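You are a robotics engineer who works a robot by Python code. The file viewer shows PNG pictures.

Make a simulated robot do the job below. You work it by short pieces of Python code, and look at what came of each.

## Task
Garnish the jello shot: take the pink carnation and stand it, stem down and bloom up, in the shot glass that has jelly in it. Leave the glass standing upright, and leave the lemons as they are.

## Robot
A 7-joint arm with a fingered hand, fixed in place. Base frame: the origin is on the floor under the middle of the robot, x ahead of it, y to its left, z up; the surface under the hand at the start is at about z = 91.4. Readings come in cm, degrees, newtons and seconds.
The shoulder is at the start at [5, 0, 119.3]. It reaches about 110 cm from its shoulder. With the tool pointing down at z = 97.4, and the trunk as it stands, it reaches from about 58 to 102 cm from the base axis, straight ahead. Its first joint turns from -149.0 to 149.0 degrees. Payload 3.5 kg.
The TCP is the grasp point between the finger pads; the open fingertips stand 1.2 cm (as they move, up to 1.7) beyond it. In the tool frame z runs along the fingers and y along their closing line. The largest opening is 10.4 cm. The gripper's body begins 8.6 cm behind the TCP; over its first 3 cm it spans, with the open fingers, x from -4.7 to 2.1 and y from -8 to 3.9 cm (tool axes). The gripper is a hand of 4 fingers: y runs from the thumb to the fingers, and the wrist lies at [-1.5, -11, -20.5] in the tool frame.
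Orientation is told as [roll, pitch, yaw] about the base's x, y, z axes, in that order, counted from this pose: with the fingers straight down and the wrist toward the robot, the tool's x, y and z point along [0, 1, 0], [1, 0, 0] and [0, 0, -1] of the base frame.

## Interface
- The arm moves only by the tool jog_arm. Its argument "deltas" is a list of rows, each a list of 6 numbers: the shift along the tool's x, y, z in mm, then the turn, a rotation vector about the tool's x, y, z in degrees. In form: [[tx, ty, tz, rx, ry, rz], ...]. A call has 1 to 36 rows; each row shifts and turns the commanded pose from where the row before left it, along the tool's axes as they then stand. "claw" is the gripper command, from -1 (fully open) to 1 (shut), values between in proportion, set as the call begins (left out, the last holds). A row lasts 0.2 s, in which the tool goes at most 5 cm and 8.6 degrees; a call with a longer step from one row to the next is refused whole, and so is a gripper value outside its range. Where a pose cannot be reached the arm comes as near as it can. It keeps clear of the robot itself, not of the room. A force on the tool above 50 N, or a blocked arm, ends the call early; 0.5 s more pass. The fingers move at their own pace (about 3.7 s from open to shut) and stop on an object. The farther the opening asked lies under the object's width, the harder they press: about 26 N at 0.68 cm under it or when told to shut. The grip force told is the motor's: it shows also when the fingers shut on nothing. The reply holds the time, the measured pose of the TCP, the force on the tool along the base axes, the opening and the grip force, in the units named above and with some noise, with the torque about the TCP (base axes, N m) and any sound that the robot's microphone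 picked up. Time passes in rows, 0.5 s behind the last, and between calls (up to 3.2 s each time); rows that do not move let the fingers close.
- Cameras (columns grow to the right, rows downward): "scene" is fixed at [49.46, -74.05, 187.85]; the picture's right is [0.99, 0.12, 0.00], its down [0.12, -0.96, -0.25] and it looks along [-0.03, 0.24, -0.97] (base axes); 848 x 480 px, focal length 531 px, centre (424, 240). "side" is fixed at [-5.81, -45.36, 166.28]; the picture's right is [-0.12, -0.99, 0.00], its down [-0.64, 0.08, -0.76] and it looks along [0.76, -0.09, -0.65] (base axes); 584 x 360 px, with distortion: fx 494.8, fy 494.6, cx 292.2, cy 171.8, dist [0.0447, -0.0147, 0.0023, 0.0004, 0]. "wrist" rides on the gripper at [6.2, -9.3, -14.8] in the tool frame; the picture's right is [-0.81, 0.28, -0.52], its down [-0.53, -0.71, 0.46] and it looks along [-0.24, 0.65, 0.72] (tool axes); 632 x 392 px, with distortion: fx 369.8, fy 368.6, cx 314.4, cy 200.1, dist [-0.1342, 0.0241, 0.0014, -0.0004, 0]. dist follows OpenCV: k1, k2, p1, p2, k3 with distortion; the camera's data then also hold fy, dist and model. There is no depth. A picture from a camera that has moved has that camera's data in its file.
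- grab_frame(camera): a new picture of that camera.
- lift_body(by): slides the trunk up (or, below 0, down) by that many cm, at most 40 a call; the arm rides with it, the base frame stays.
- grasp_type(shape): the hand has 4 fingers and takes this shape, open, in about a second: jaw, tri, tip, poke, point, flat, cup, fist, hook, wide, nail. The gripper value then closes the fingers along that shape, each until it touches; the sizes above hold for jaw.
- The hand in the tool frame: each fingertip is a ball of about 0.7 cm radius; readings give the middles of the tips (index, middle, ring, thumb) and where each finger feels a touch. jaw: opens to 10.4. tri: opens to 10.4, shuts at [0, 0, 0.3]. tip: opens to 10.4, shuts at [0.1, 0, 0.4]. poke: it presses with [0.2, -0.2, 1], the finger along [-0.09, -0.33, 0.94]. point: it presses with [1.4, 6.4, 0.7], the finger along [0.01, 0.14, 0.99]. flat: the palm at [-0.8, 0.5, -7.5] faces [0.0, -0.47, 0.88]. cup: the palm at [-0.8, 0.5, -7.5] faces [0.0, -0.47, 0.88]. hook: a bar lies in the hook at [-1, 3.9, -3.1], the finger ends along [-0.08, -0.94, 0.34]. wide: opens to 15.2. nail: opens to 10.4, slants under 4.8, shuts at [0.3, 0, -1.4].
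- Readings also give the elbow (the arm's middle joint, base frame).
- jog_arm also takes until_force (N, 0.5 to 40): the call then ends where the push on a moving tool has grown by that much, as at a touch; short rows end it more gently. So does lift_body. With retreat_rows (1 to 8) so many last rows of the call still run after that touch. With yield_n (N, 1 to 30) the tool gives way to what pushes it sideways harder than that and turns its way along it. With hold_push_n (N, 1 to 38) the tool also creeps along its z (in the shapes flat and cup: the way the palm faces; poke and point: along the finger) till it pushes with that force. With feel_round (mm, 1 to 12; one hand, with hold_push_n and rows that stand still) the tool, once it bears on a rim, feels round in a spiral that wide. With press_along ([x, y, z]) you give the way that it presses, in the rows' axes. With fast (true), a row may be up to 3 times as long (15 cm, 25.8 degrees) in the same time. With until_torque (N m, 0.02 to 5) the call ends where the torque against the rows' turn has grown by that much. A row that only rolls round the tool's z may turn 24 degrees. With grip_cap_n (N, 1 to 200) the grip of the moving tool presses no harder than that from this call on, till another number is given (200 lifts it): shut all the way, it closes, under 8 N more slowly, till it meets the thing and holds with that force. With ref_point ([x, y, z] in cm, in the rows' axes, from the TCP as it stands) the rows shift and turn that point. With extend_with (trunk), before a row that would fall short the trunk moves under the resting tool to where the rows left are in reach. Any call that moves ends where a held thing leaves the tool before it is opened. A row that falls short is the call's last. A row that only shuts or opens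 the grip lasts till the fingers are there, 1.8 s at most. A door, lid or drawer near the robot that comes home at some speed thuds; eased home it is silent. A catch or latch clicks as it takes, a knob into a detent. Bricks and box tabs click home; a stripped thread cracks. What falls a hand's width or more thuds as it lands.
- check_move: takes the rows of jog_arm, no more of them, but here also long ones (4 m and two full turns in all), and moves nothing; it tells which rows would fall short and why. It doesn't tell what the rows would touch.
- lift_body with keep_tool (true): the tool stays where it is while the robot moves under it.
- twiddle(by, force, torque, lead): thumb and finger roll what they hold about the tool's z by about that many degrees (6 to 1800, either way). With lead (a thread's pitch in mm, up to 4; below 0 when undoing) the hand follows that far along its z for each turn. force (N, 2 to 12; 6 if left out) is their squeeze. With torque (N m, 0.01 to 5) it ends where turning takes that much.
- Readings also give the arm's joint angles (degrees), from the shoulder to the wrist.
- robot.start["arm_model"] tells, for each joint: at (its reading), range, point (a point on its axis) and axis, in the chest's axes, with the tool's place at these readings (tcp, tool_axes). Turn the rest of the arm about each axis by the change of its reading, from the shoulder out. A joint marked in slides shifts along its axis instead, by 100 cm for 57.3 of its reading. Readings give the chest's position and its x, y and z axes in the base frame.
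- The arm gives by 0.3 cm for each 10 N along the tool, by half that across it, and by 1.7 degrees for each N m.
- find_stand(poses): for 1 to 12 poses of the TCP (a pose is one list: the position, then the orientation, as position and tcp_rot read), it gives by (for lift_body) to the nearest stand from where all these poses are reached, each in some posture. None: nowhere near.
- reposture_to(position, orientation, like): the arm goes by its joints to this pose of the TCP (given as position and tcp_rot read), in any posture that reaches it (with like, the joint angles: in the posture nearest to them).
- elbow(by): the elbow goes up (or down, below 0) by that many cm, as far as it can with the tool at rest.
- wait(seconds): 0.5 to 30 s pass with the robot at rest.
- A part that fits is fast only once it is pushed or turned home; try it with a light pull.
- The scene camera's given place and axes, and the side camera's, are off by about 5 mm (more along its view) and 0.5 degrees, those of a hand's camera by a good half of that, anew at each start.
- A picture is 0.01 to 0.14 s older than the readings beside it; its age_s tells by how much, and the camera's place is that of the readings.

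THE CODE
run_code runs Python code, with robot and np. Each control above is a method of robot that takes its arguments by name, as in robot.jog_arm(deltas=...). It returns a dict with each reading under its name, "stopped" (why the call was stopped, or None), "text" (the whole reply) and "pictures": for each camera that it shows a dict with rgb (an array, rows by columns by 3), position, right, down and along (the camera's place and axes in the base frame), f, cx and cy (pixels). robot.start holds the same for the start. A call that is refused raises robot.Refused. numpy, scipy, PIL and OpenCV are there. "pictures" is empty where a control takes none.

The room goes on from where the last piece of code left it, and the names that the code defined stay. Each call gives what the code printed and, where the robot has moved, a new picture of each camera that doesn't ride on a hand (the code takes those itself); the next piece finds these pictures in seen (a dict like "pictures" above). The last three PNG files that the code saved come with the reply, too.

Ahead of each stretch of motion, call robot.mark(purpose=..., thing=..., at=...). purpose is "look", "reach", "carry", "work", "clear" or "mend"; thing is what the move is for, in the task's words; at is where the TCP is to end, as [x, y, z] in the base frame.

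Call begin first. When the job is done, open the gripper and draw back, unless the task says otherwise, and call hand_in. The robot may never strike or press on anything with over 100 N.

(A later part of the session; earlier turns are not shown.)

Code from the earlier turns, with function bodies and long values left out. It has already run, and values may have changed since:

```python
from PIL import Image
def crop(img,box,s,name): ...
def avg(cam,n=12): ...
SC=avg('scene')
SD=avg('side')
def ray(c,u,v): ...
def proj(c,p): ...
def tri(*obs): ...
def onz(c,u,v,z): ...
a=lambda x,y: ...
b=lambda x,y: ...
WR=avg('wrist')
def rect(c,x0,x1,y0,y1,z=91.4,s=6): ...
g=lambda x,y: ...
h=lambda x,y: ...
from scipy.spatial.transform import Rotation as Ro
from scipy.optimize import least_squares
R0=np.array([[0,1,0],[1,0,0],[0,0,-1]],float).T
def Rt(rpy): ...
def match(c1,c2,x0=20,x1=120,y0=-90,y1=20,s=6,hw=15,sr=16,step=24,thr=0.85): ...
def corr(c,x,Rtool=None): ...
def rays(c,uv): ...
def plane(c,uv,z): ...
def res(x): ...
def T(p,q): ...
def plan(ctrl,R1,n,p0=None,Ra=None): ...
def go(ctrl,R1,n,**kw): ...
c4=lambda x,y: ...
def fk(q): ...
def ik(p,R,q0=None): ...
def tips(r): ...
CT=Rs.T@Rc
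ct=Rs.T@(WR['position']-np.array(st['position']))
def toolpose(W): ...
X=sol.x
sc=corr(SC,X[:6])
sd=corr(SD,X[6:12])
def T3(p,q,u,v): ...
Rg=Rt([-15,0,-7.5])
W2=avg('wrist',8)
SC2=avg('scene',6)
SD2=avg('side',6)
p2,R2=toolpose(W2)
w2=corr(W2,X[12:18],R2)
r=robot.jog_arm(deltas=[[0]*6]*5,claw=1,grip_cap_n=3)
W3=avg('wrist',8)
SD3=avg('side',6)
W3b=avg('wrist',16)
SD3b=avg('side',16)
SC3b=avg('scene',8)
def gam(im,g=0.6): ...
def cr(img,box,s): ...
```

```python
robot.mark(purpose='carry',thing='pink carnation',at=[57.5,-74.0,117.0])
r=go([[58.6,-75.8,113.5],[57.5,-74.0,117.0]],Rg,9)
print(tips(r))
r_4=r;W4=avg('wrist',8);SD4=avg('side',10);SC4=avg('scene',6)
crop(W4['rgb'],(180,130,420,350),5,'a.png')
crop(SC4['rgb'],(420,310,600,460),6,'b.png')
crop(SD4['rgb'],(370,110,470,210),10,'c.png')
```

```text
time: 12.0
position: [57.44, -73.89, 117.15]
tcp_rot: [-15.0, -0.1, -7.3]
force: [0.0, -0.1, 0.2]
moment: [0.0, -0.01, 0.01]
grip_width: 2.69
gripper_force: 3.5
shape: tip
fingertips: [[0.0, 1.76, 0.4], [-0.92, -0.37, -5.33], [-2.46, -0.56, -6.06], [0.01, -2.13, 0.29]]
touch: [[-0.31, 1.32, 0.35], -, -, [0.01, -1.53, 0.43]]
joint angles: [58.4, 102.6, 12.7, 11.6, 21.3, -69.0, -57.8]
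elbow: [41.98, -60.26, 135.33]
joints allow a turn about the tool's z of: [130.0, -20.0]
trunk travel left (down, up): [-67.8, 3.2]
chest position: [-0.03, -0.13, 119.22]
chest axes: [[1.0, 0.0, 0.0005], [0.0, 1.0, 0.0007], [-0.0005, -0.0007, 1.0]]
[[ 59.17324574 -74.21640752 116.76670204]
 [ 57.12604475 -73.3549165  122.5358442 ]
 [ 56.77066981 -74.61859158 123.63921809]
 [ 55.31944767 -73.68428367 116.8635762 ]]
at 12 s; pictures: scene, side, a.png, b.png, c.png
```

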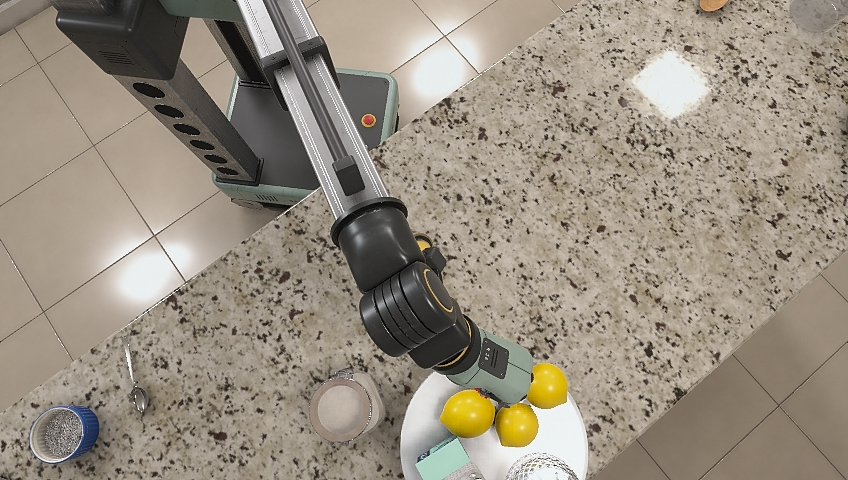

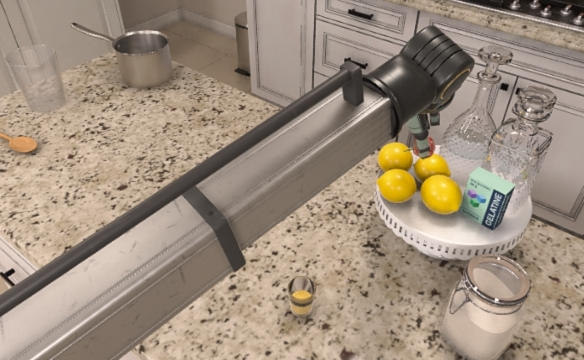

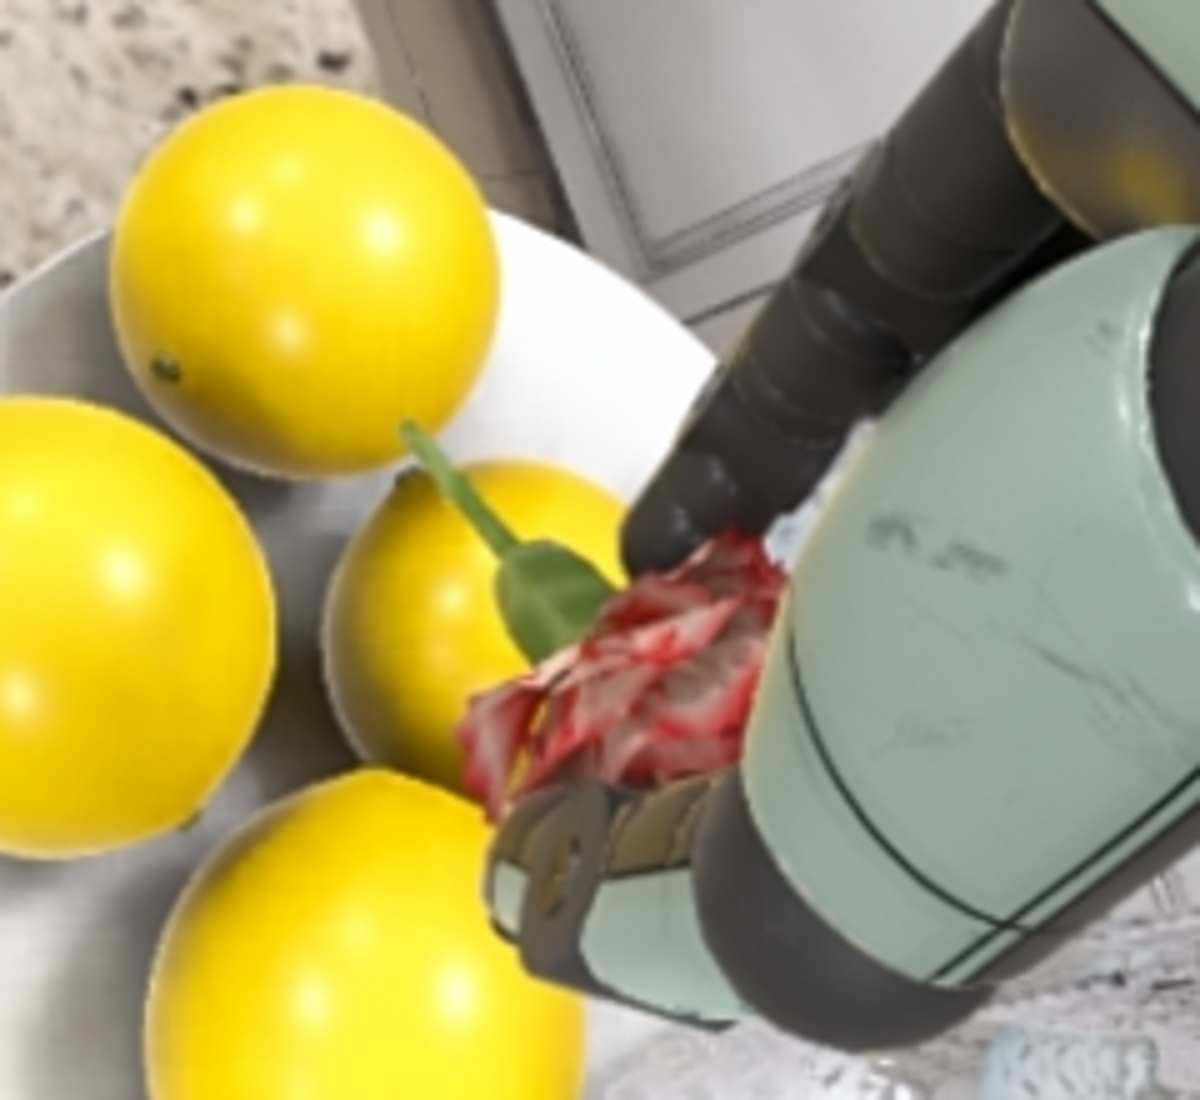

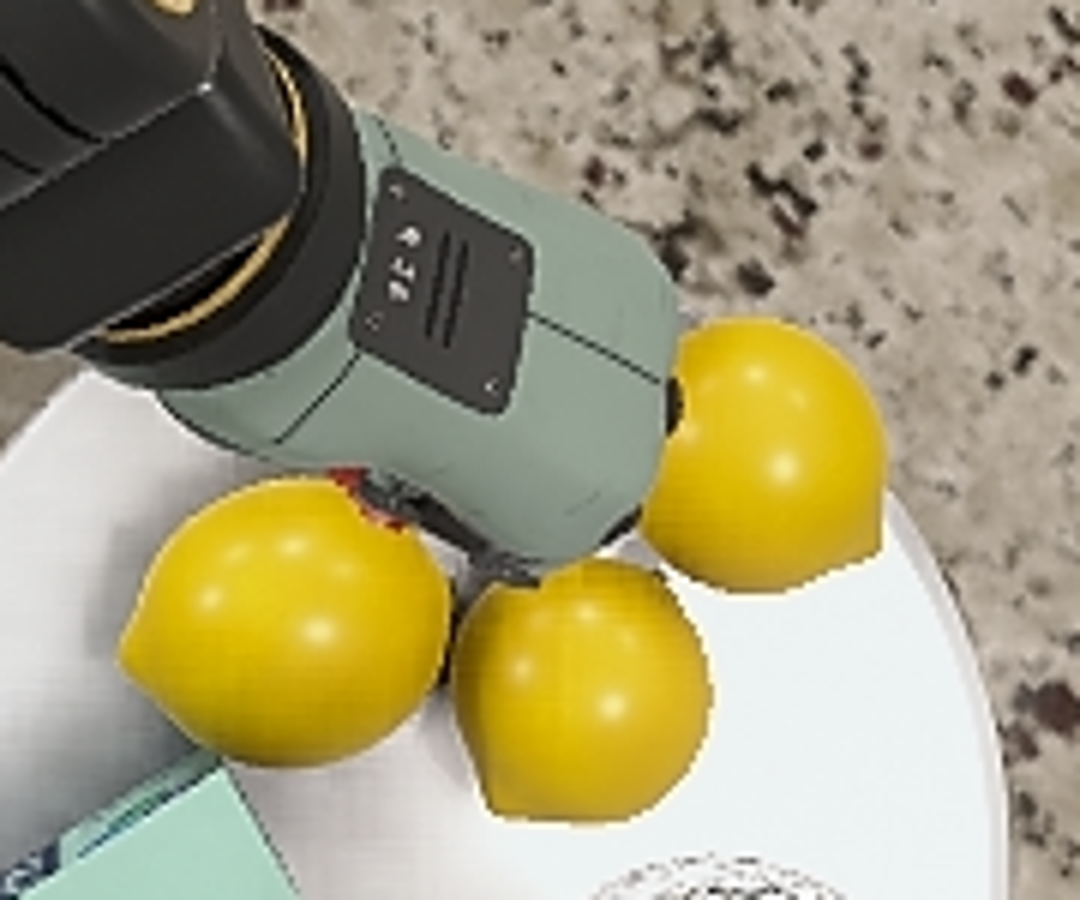

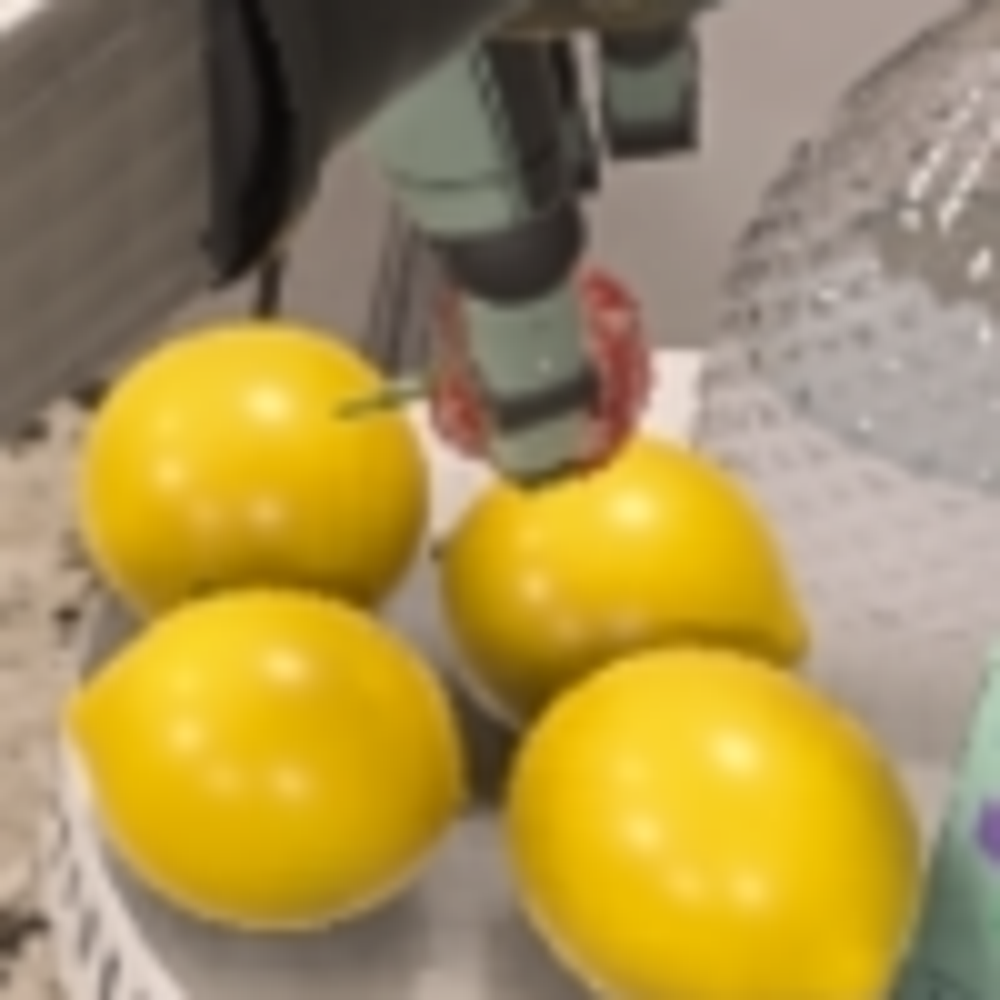

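```python
def meanpose(n=12):
    ps=[];Rs_=[]
    for i in range(n):
        p,R=toolpose(robot.grab_frame(camera='wrist')['pictures']['wrist']);ps.append(p);Rs_.append(R)
    return np.mean(ps,0),Ro.from_matrix(Rs_).mean().as_matrix(),np.std(ps,0)
def wcam(p,R):
    c=dict(WR);M=R@CT;c['position']=p+R@ct;c['right'],c['down'],c['along']=M.T;return corr(c,X[12:18],R)
p4,R4,s=meanpose();print(p4,s,toolpose(W4)[0],fk(np.array(r_4['joint angles']))[0])
p4=np.array(r_4['position'])*.5+p4*.5
w4=wcam(p4,R4)
ww=lambda x,y:(w4,180+x/5-.5,130+y/5-.5)
ss=lambda x,y:(sd,370+x/10-.5,110+y/10-.5)
tipP,e=tri(ww(407,427),ss(335,412));print(tipP,e,R4.T@(tipP-p4))
bl,e=tri(ww(640,720),ss(543,370));print(bl,e,R4.T@(bl-p4))
print('thumb in side',(proj(sd,tips(r_4))+.5-[370,110])*10)
n1=np.cross(ray(*ww(407,427))[1],ray(*ww(510,550))[1]);n2=np.cross(ray(*ss(335,412))[1],ray(*ss(425,392))[1])
d=np.cross(n1,n2);d/=np.linalg.norm(d);d*=-np.sign(d[2]);print(d,R4.T@d,np.degrees(np.arccos(abs(n1@n2)/np.linalg.norm(n1)/np.linalg.norm(n2))))
print('ray angle',np.degrees(np.arccos(ray(*ww(407,427))[1]@ray(*ss(335,412))[1])))
c0=p4+R4@np.array([-0.1,-0.2,0.35]);v=tipP-c0;print(v,np.linalg.norm(v),v/np.linalg.norm(v))
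print((proj(w4,c0)+.5-[180,130])*5,(proj(sd,c0)+.5-[370,110])*10)
o,rr=ray(*ww(407,427))
for t in(19,20,21,22,23):
    P=o+rr*t;print(t,(P-c0).round(2),np.linalg.norm(P-c0).round(2),((proj(sd,P)+.5-[370,110])*10).round())
```

```text
[ 57.3589632  -73.8300466  117.16626831] [0.00000000e+00 1.42108547e-14 2.84217094e-14] [ 57.3589632  -73.8300466  117.16626831] [ 57.6458918  -73.74184437 117.15932262]
[ 61.44 -72.69 112.82] [0.01, 0.01] [2.7426082  3.84863239 3.76567131]
[ 57.56 -74.45 116.41] [0.08, 0.08] [-0.3525692   0.23374565  0.86867791]
thumb in side [[498.34363943 299.66725565]
 [547.94046033  82.48005846]
 [647.34872371  30.23472294]
 [542.57603769 437.24361502]]
[ 0.69314763  0.28200385 -0.66334018] [0.52755087 0.64991681 0.54708155] 23.525709574718604
ray angle 16.673378939441182
[ 4.2623302   1.32958963 -4.02534331] 6.011543570936073 [ 0.70902425  0.22117275 -0.66960229]
[[641.24026639 727.71304203]] [[525.78703073 367.89951434]]
19 [ 2.15  3.04 -1.02] 3.86 [[299. 352.]]
20 [ 2.67  2.61 -1.76] 4.13 [[309. 367.]]
21 [ 3.19  2.19 -2.5 ] 4.61 [[318. 382.]]
22 [ 3.72  1.77 -3.24] 5.24 [[327. 396.]]
23 [ 4.24  1.34 -3.98] 5.97 [[336. 410.]]
at 12 s; pictures: none, as the robot has not moved
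```

```python
dT=np.array([0.49,0.665,0.565]);dT/=np.linalg.norm(dT);cT=np.array([-0.1,-0.2,0.35]);tipT=cT+6*dT
G=np.array([46.0,-52.78,97.4])
def upright(R,dT,frac=1.0,yaw=0):
    d=R@dT;ax=np.cross(d,[0,0,-1]);ang=np.arctan2(np.linalg.norm(ax),-d[2])
    return Ro.from_euler('z',yaw,degrees=True).as_matrix()@Ro.from_rotvec(ax/np.linalg.norm(ax)*ang*frac).as_matrix()@R
for yaw in(-20,0,20,40):
    R=upright(Rg,dT,0.9,yaw);print(yaw,Ro.from_matrix(R@R0.T).as_euler('xyz',degrees=True).round(1))
    for z in(100,93):
        p=np.array([G[0],G[1],z])-R@tipT;q=ik(p,R,np.array(r_4['joint angles']));print('  ',p.round(1),q.round(1),fk(q)[2][5].round(1),(p+R@ct).round(1))
# index finger geometry in the tool frame
for (x,y) in((672,545),(735,470),(790,390),(870,290),(935,190)):
    o,rr=ray(*ww(x,y));o=R4.T@(o-p4);rr=R4.T@rr
    print([(o+rr*(xx-o[0])/rr[0]).round(2) for xx in(0,0.3,0.6)])
R5=upright(Rg,dT,0.9,0);p5=np.array([G[0],G[1],100])-R5@tipT
rows=plan([[48,-56.5,118],p5],R5,16)+plan([p5-[0,0,7]],R5,4,p5,R5)
print(robot.check_move(deltas=rows)['text'])
```

```text
-20 [-37.4  37.7 -35.2]
   [ 45.9 -52.7 106. ] [ 42.4  96.1   7.6   7.6 -28.1 -86.9 -31. ] [ 53.9 -44.5 126.4] [ 52.  -40.  117.9]
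   [ 45.9 -52.7  99. ] [ 42.4  90.    7.5   7.5 -28.4 -81.6 -28.2] [ 53.9 -44.5 119.4] [ 52.  -40.  110.9]
0 [-37.4  37.7 -15.2]
   [ 45.9 -52.7 106. ] [ 42.9  96.4   6.5   6.5 -23.4 -78.3 -49.7] [ 50.6 -42.3 126.4] [ 47.2 -38.7 117.9]
   [ 45.9 -52.7  99. ] [ 42.9  90.    6.4   6.4 -24.  -72.4 -47.1] [ 50.6 -42.3 119.4] [ 47.2 -38.7 110.9]
20 [-37.4  37.7   4.8]
   [ 45.9 -52.8 106. ] [ 44.8  96.8   5.5   5.5 -15.1 -71.4 -71.1] [ 46.7 -41.4 126.4] [ 42.3 -39.1 117.9]
   [ 45.9 -52.8  99. ] [ 44.8  90.    5.4   5.4 -15.9 -64.8 -69.2] [ 46.7 -41.4 119.4] [ 42.3 -39.1 110.9]
40 [-37.4  37.7  24.8]
   [ 45.9 -52.8 106. ] [ 47.9  97.1   4.8   4.8  -3.7 -67.8 -95.4] [ 42.8 -41.8 126.4] [ 37.9 -41.2 117.9]
   [ 45.9 -52.8  99. ] [ 47.9  90.    4.7   4.7  -4.  -60.7 -94.8] [ 42.8 -41.8 119.4] [ 37.9 -41.2 110.9]
[array([0.  , 2.37, 0.94]), array([0.3 , 1.81, 0.18]), array([ 0.6 ,  1.24, -0.59])]
[array([ 0.  ,  2.92, -0.1 ]), array([ 0.3 ,  2.32, -0.81]), array([ 0.6 ,  1.73, -1.53])]
[array([ 0.  ,  3.65, -0.86]), array([ 0.3 ,  3.02, -1.54]), array([ 0.6 ,  2.4 , -2.22])]
[array([ 0.  ,  4.38, -2.07]), array([ 0.3 ,  3.72, -2.69]), array([ 0.6 ,  3.05, -3.31])]
[array([ 0.  ,  5.34, -2.92]), array([ 0.3 ,  4.63, -3.49]), array([ 0.6 ,  3.92, -4.07])]
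every row is in reach
fingertips at the last pose, as now bent (base frame): [[47.0, -53.2, 97.7], [49.1, -50.9, 103.1], [49.7, -51.9, 104.5], [44.1, -52.3, 100.2]]
at 12 s; pictures: scene, side
```

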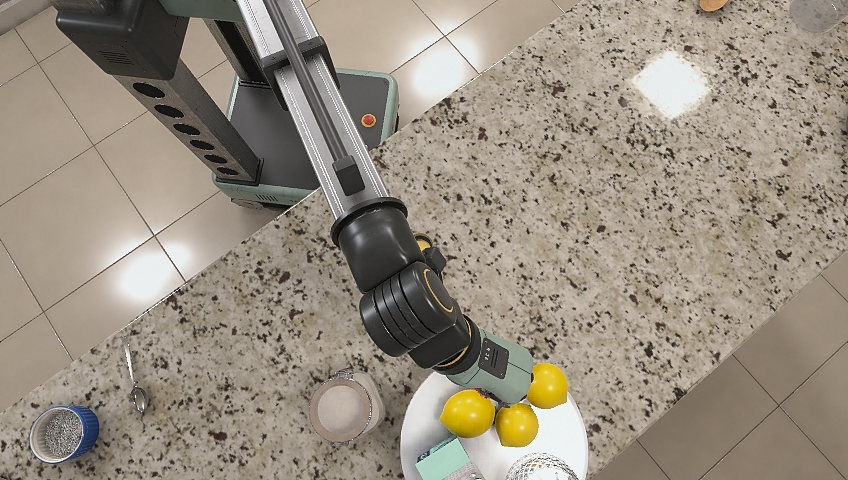

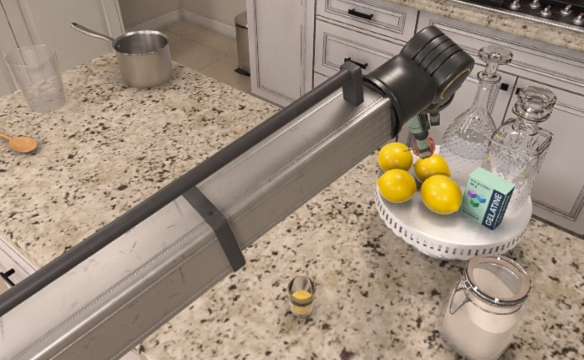

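```python
robot.mark(purpose='carry',thing='pink carnation',at=[float(v) for v in p5.round(1)])
r=go([[48,-56.5,118],p5],R5,17)
print(tips(r))
r_5=r;W5=avg('wrist',8);SD5=avg('side',10);SC5=avg('scene',8)
crop(W5['rgb'],(180,130,420,350),5,'a.png')
crop(SC5['rgb'],(380,180,480,280),10,'b.png')
crop(SD5['rgb'],(250,225,350,325),10,'c.png')
```

```text
time: 16.1
position: [45.98, -52.54, 106.26]
tcp_rot: [-37.4, 37.7, -15.1]
force: [-1.0, 0.1, 0.3]
moment: [0.02, -0.03, 0.01]
grip_width: 2.69
gripper_force: 2.8
shape: tip
fingertips: [[0.0, 1.76, 0.4], [-0.92, -0.37, -5.33], [-2.46, -0.56, -6.06], [-0.07, -2.06, 0.18]]
touch: [[-0.33, 1.39, 0.26], -, -, [-0.02, -1.5, 0.41]]
joint angles: [42.6, 96.7, 7.0, 6.0, -23.5, -78.7, -49.6]
elbow: [43.49, -35.12, 125.38]
joints allow a turn about the tool's z of: [150.0, -20.0]
trunk travel left (down, up): [-67.8, 3.2]
chest position: [-0.03, -0.08, 119.22]
chest axes: [[1.0, 0.0, 0.0005], [0.0, 1.0, 0.0003], [-0.0005, -0.0003, 1.0]]
[[ 47.07356959 -53.08670648 104.93228859]
 [ 49.18015422 -50.80738002 110.27861182]
 [ 49.72645643 -51.7626928  111.59372831]
 [ 44.30406597 -52.25863346 107.44024489]]
at 16 s; pictures: scene, side, a.png, b.png, c.png
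```

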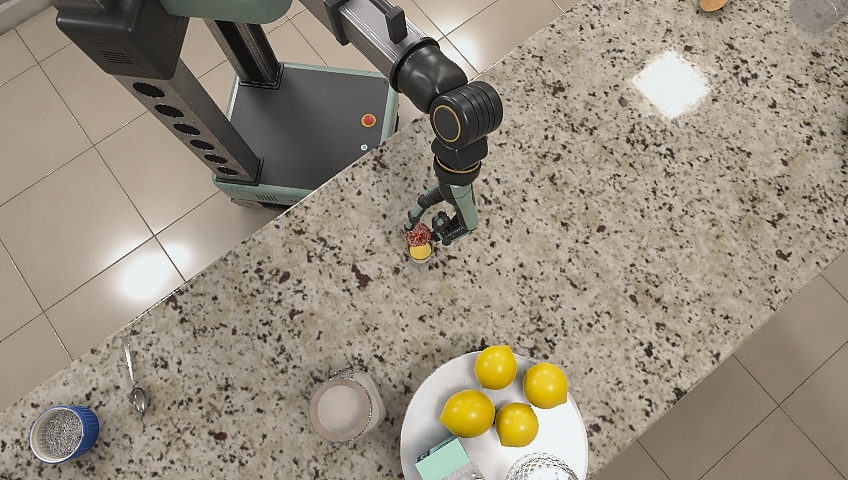

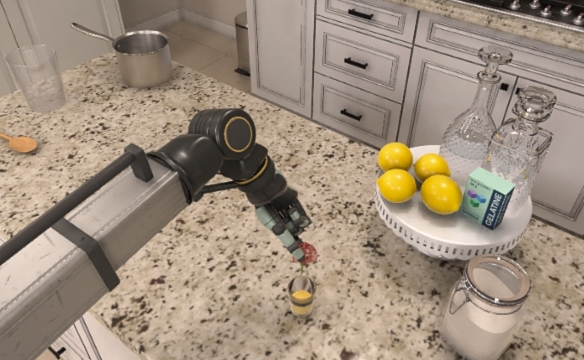

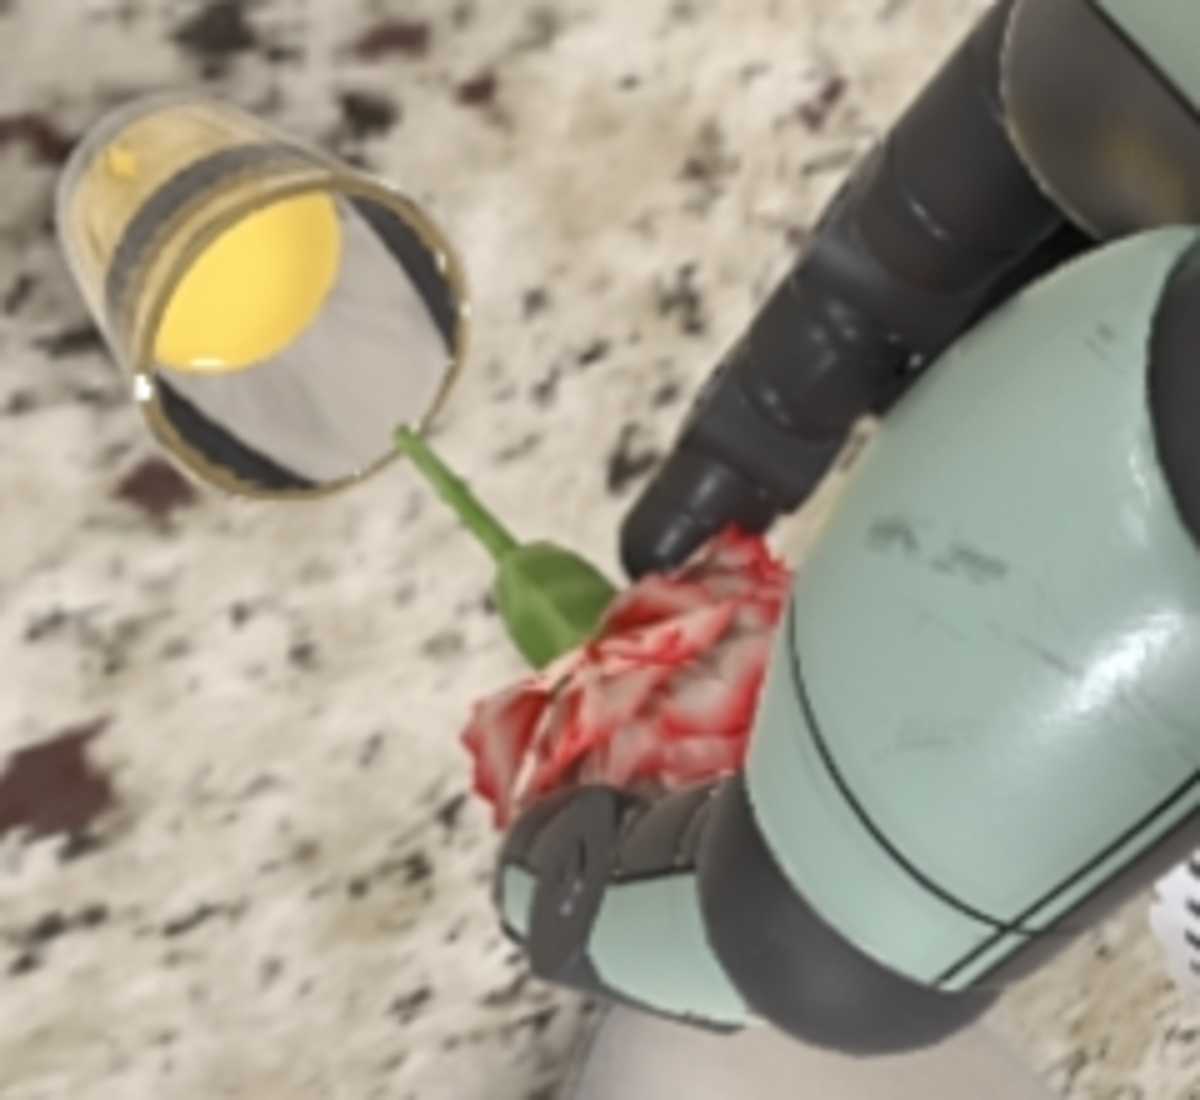

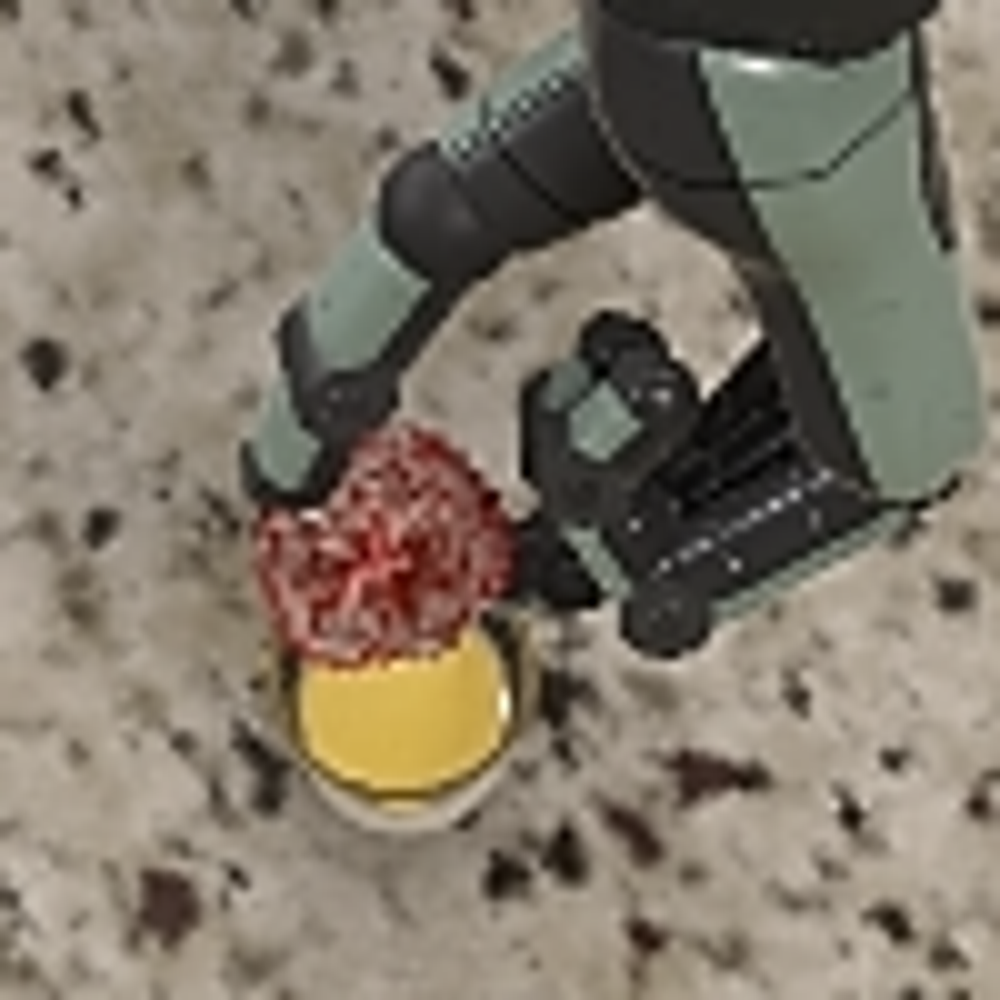

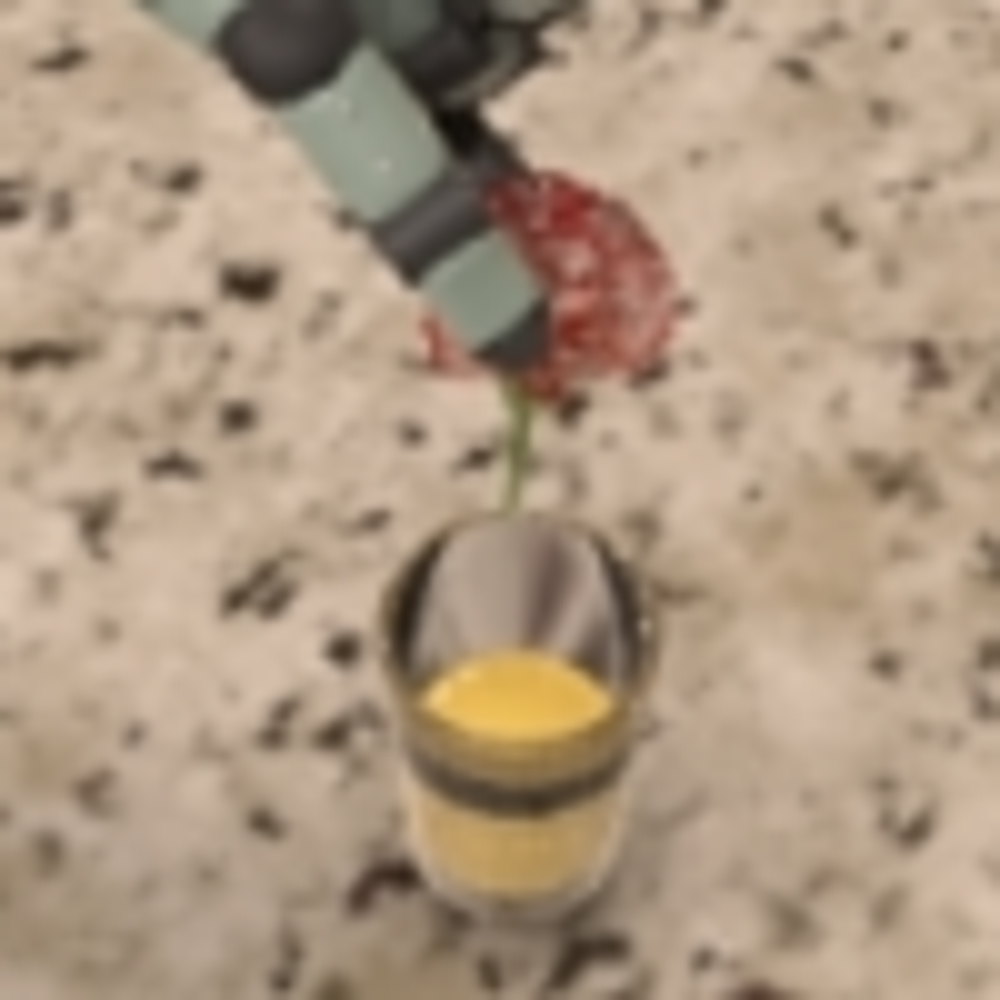

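```python
pw,Rw=toolpose(W5);print(pw)
m5=match(SC,W5,x0=15,x1=75,y0=-90,y1=-30,step=14);print(len(m5))
# register this wrist picture directly to the counter
w5=corr(W5,X[12:18],Rw)
Pm=plane(sc,[m[0] for m in m5],91.4)
f=lambda x:np.r_[(plane(corr(w5,x),[m[1] for m in m5],91.4)-Pm)[:,:2].ravel()/0.06,x/0.2]
s5=least_squares(f,np.zeros(6),loss='soft_l1');print(s5.x.round(2));w5=corr(w5,s5.x)
ww=lambda x,y:(w5,180+x/5-.5,130+y/5-.5)
ss=lambda x,y:(sd,250+x/10-.5,225+y/10-.5)
cc=lambda x,y:(sc,380+x/10-.5,180+y/10-.5)
tipP,e=tri(ww(401,430),ss(511,515));print('tip',tipP,e)
bl,e=tri(ss(548,285),cc(385,548));print('bloom',bl,e,(proj(w5,bl)+.5-[180,130])*5)
print('dir',(tipP-bl),np.linalg.norm(tipP-bl))
print('calyx base',tri(ww(510,550),ss(523,400)))
rimpx=[(143,385),(152,320),(200,245),(270,192),(330,180),(395,197),(440,250),(462,310),(450,375),(370,472),(290,493),(220,482),(165,440)]
for z in(97.0,97.4,97.8):
    Q=np.array([onz(*ww(*p),z) for p in rimpx])[:,:2]
    s=least_squares(lambda x:np.linalg.norm(Q-x[:2],axis=1)-x[2],[46,-52.8,2.2]);print(z,s.x.round(2),s.fun.std().round(3))
jel=[(160,360),(210,372),(265,358),(310,318),(337,265),(338,215)]
for z in(94,94.4,94.8):
    Q=np.array([onz(*ww(*p),z) for p in jel])[:,:2]
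    s=least_squares(lambda x:np.linalg.norm(Q-x[:2],axis=1)-x[2],[46,-52.8,2.2]);print(z,s.x.round(2),s.fun.std().round(3))
print('tips in wrist',(proj(w5,tips(r_5))+.5-[180,130])*5)
print('tips in scene',(proj(sc,tips(r_5))+.5-[380,180])*10)
print('tips in side',(proj(sd,tips(r_5))+.5-[250,225])*10)
for (x,y) in((672,545),(735,470),(790,390),(870,290),(935,190)):
    o,rr=ray(*ww(x,y));print([(o+rr*(yy-o[1])/rr[1]).round(2) for yy in(-53.4,-53,-52.5,-52,-51.5)])
Image.fromarray(cr(gam(SC5['rgb'],0.45),(400,195,480,265),13)).save('a.png')
Image.fromarray(cr(gam(SD5['rgb'],0.45),(255,190,330,280),11)).save('b.png')
Image.fromarray(cr(gam(W5['rgb'],0.5),(280,100,420,270),6)).save('c.png')
```

```text
[ 45.87593661 -52.60526241 106.32559532]
50
[0.07 0.09 0.1  0.2  0.03 0.09]
tip [ 46.05 -52.62 100.31] [0.0, 0.0]
bloom [ 45.85 -53.07 106.2 ] [0.04, 0.04] [[671.0484772  716.89269399]]
dir [ 0.2   0.45 -5.89] 5.910549889815669
calyx base (array([ 45.98, -52.73, 103.19]), [0.07, 0.07])
97.0 [ 45.96 -53.01   2.37] 0.048
97.4 [ 45.99 -52.74   2.33] 0.047
97.8 [ 46.01 -52.46   2.28] 0.044
94 [ 45.99 -52.9    1.86] 0.016
94.4 [ 46.02 -52.65   1.83] 0.015
94.8 [ 46.03 -52.42   1.8 ] 0.017
tips in wrist [[ 681.62542876  566.54738441]
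 [1079.39038263  567.34894791]
 [1283.89141073  647.74995718]
 [ 590.9489109   880.01170696]]
tips in scene [[459.85546923 580.53450681]
 [615.03540556 364.63293058]
 [646.70915231 404.12112175]
 [291.04598117 469.545706  ]]
tips in side [[ 534.57864693  278.10466705]
 [ 377.60722831  -38.60348426]
 [ 434.28846594 -128.14622112]
 [ 508.10587085  312.13859607]]
[array([ 47.18, -53.4 , 104.32]), array([ 47.18, -53.  , 104.7 ]), array([ 47.18, -52.5 , 105.17]), array([ 47.19, -52.  , 105.64]), array([ 47.19, -51.5 , 106.11])]
[array([ 48.27, -53.4 , 104.3 ]), array([ 48.24, -53.  , 104.68]), array([ 48.21, -52.5 , 105.15]), array([ 48.18, -52.  , 105.62]), array([ 48.15, -51.5 , 106.09])]
[array([ 49.36, -53.4 , 104.14]), array([ 49.31, -53.  , 104.52]), array([ 49.24, -52.5 , 105.  ]), array([ 49.17, -52.  , 105.47]), array([ 49.1 , -51.5 , 105.95])]
[array([ 50.83, -53.4 , 104.07]), array([ 50.73, -53.  , 104.45]), array([ 50.62, -52.5 , 104.93]), array([ 50.5 , -52.  , 105.41]), array([ 50.38, -51.5 , 105.89])]
[array([ 52.24, -53.4 , 103.81]), array([ 52.11, -53.  , 104.2 ]), array([ 51.95, -52.5 , 104.69]), array([ 51.78, -52.  , 105.18]), array([ 51.62, -51.5 , 105.67])]
at 16 s; pictures: a.png, b.png, c.png
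```

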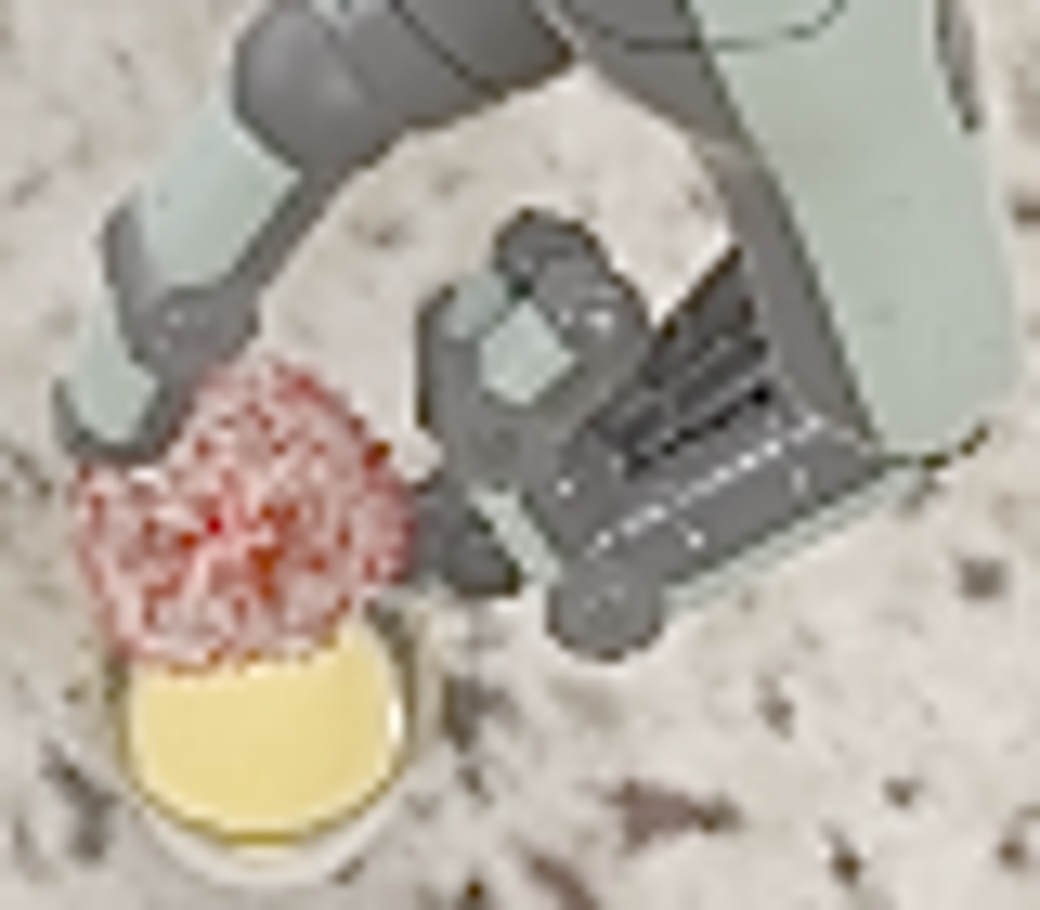

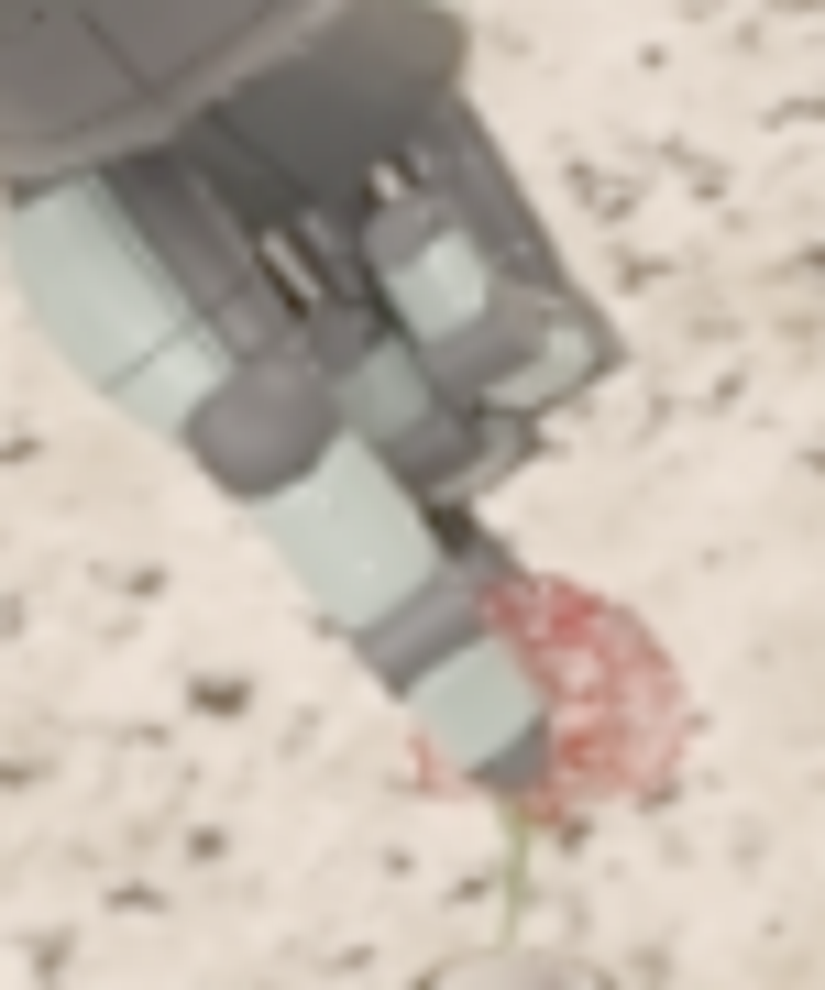

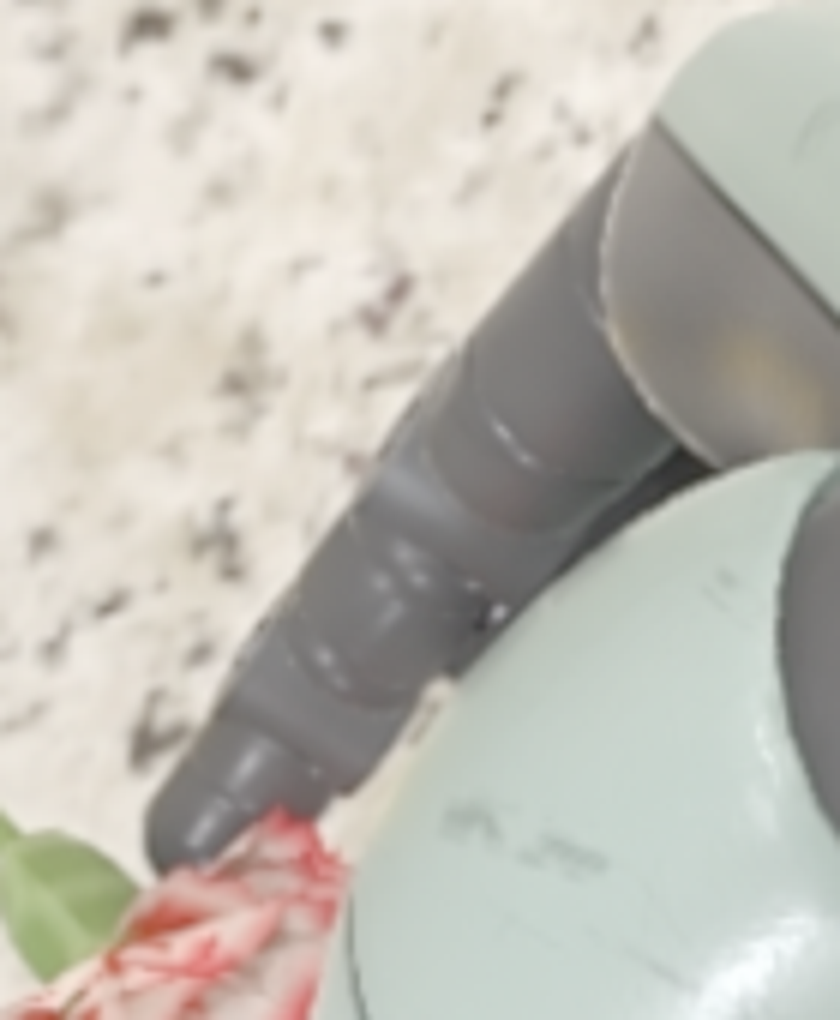

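```python
# flower in the commanded tool frame
tipC=R5.T@(tipP-p5);blC=R5.T@(bl-p5);dC=(tipC-blC)/np.linalg.norm(tipC-blC)
def lean(th):
    d=R5@dC;t=np.array([np.sin(np.radians(th)),0,-np.cos(np.radians(th))]);ax=np.cross(d,t)
    return Ro.from_rotvec(ax/np.linalg.norm(ax)*np.arcsin(np.linalg.norm(ax))).as_matrix()@R5
R6=lean(10);p6=np.array([46.0,-52.76,93.9])-R6@tipC;print(p6,p6+R6@blC,p6+R6@(R5.T@(tips(r_5)[0]-p5)))
robot.mark(purpose='carry',thing='pink carnation',at=[float(v) for v in p6.round(1)])
r=go([p6+[0,0,0.9]],R6,9)
W6a=robot.grab_frame(camera='wrist')['pictures']['wrist']
r=go([p6],R6,6,until_force=1.2)
print(tips(r))
r_6=r;W6=avg('wrist',8);SD6=avg('side',10);SC6=avg('scene',8)
Image.fromarray(np.hstack([cr(W['rgb'],(215,160,375,320),6) for W in(W6a,W6)])).save('a.png')
crop(SC6['rgb'],(380,190,480,290),10,'b.png')
crop(SD6['rgb'],(250,235,350,335),10,'c.png')
```

```text
[ 45.03768646 -52.43924059  99.53169166] [ 44.97364378 -52.76        99.72075536] [ 46.36127024 -52.88261337  98.641889  ]
time: 18.6
position: [45.16, -52.26, 100.51]
tcp_rot: [-39.5, 28.7, -17.1]
force: [0.0, 1.1, 0.8]
moment: [-0.06, 0.01, 0.02]
grip_width: 2.49
gripper_force: 2.6
shape: tip
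fingertips: [[0.0, 1.76, 0.4], [-0.92, -0.37, -5.33], [-2.46, -0.56, -6.06], [-0.06, -2.19, 0.29]]
touch: [[-0.21, 1.33, 0.28], -, -, [-0.01, -1.54, 0.48]]
joint angles: [43.7, 91.3, 5.8, 4.7, -22.7, -65.4, -44.0]
elbow: [39.72, -33.57, 120.47]
joints allow a turn about the tool's z of: [150.0, -90.0]
trunk travel left (down, up): [-67.8, 3.2]
chest position: [-0.03, -0.08, 119.22]
chest axes: [[1.0, 0.0, 0.0005], [0.0, 1.0, 0.0002], [-0.0005, -0.0002, 1.0]]
time: 20.2
position: [45.11, -52.27, 99.65]
tcp_rot: [-39.6, 28.8, -17.1]
force: [-0.4, -0.1, -0.5]
moment: [-0.02, 0.01, -0.01]
grip_width: 2.49
gripper_force: 3.3
shape: tip
fingertips: [[0.0, 1.76, 0.4], [-0.92, -0.37, -5.33], [-2.46, -0.56, -6.06], [-0.06, -2.19, 0.29]]
touch: [[-0.24, 1.36, 0.33], -, -, [0.0, -1.5, 0.54]]
joint angles: [43.8, 90.4, 5.8, 4.7, -22.9, -64.6, -43.7]
elbow: [39.95, -33.48, 119.73]
joints allow a turn about the tool's z of: [150.0, -90.0]
trunk travel left (down, up): [-67.8, 3.2]
chest position: [-0.03, -0.08, 119.22]
chest axes: [[1.0, 0.0, 0.0005], [0.0, 1.0, 0.0002], [-0.0005, -0.0002, 1.0]]
[[ 46.36723277 -52.92353766  98.53203117]
 [ 47.75170212 -50.26974398 103.9409889 ]
 [ 48.09147636 -51.12890302 105.38563392]
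 [ 43.1225004  -51.90033704 100.54274557]]
at 20 s; pictures: scene, side, a.png, b.png, c.png
```

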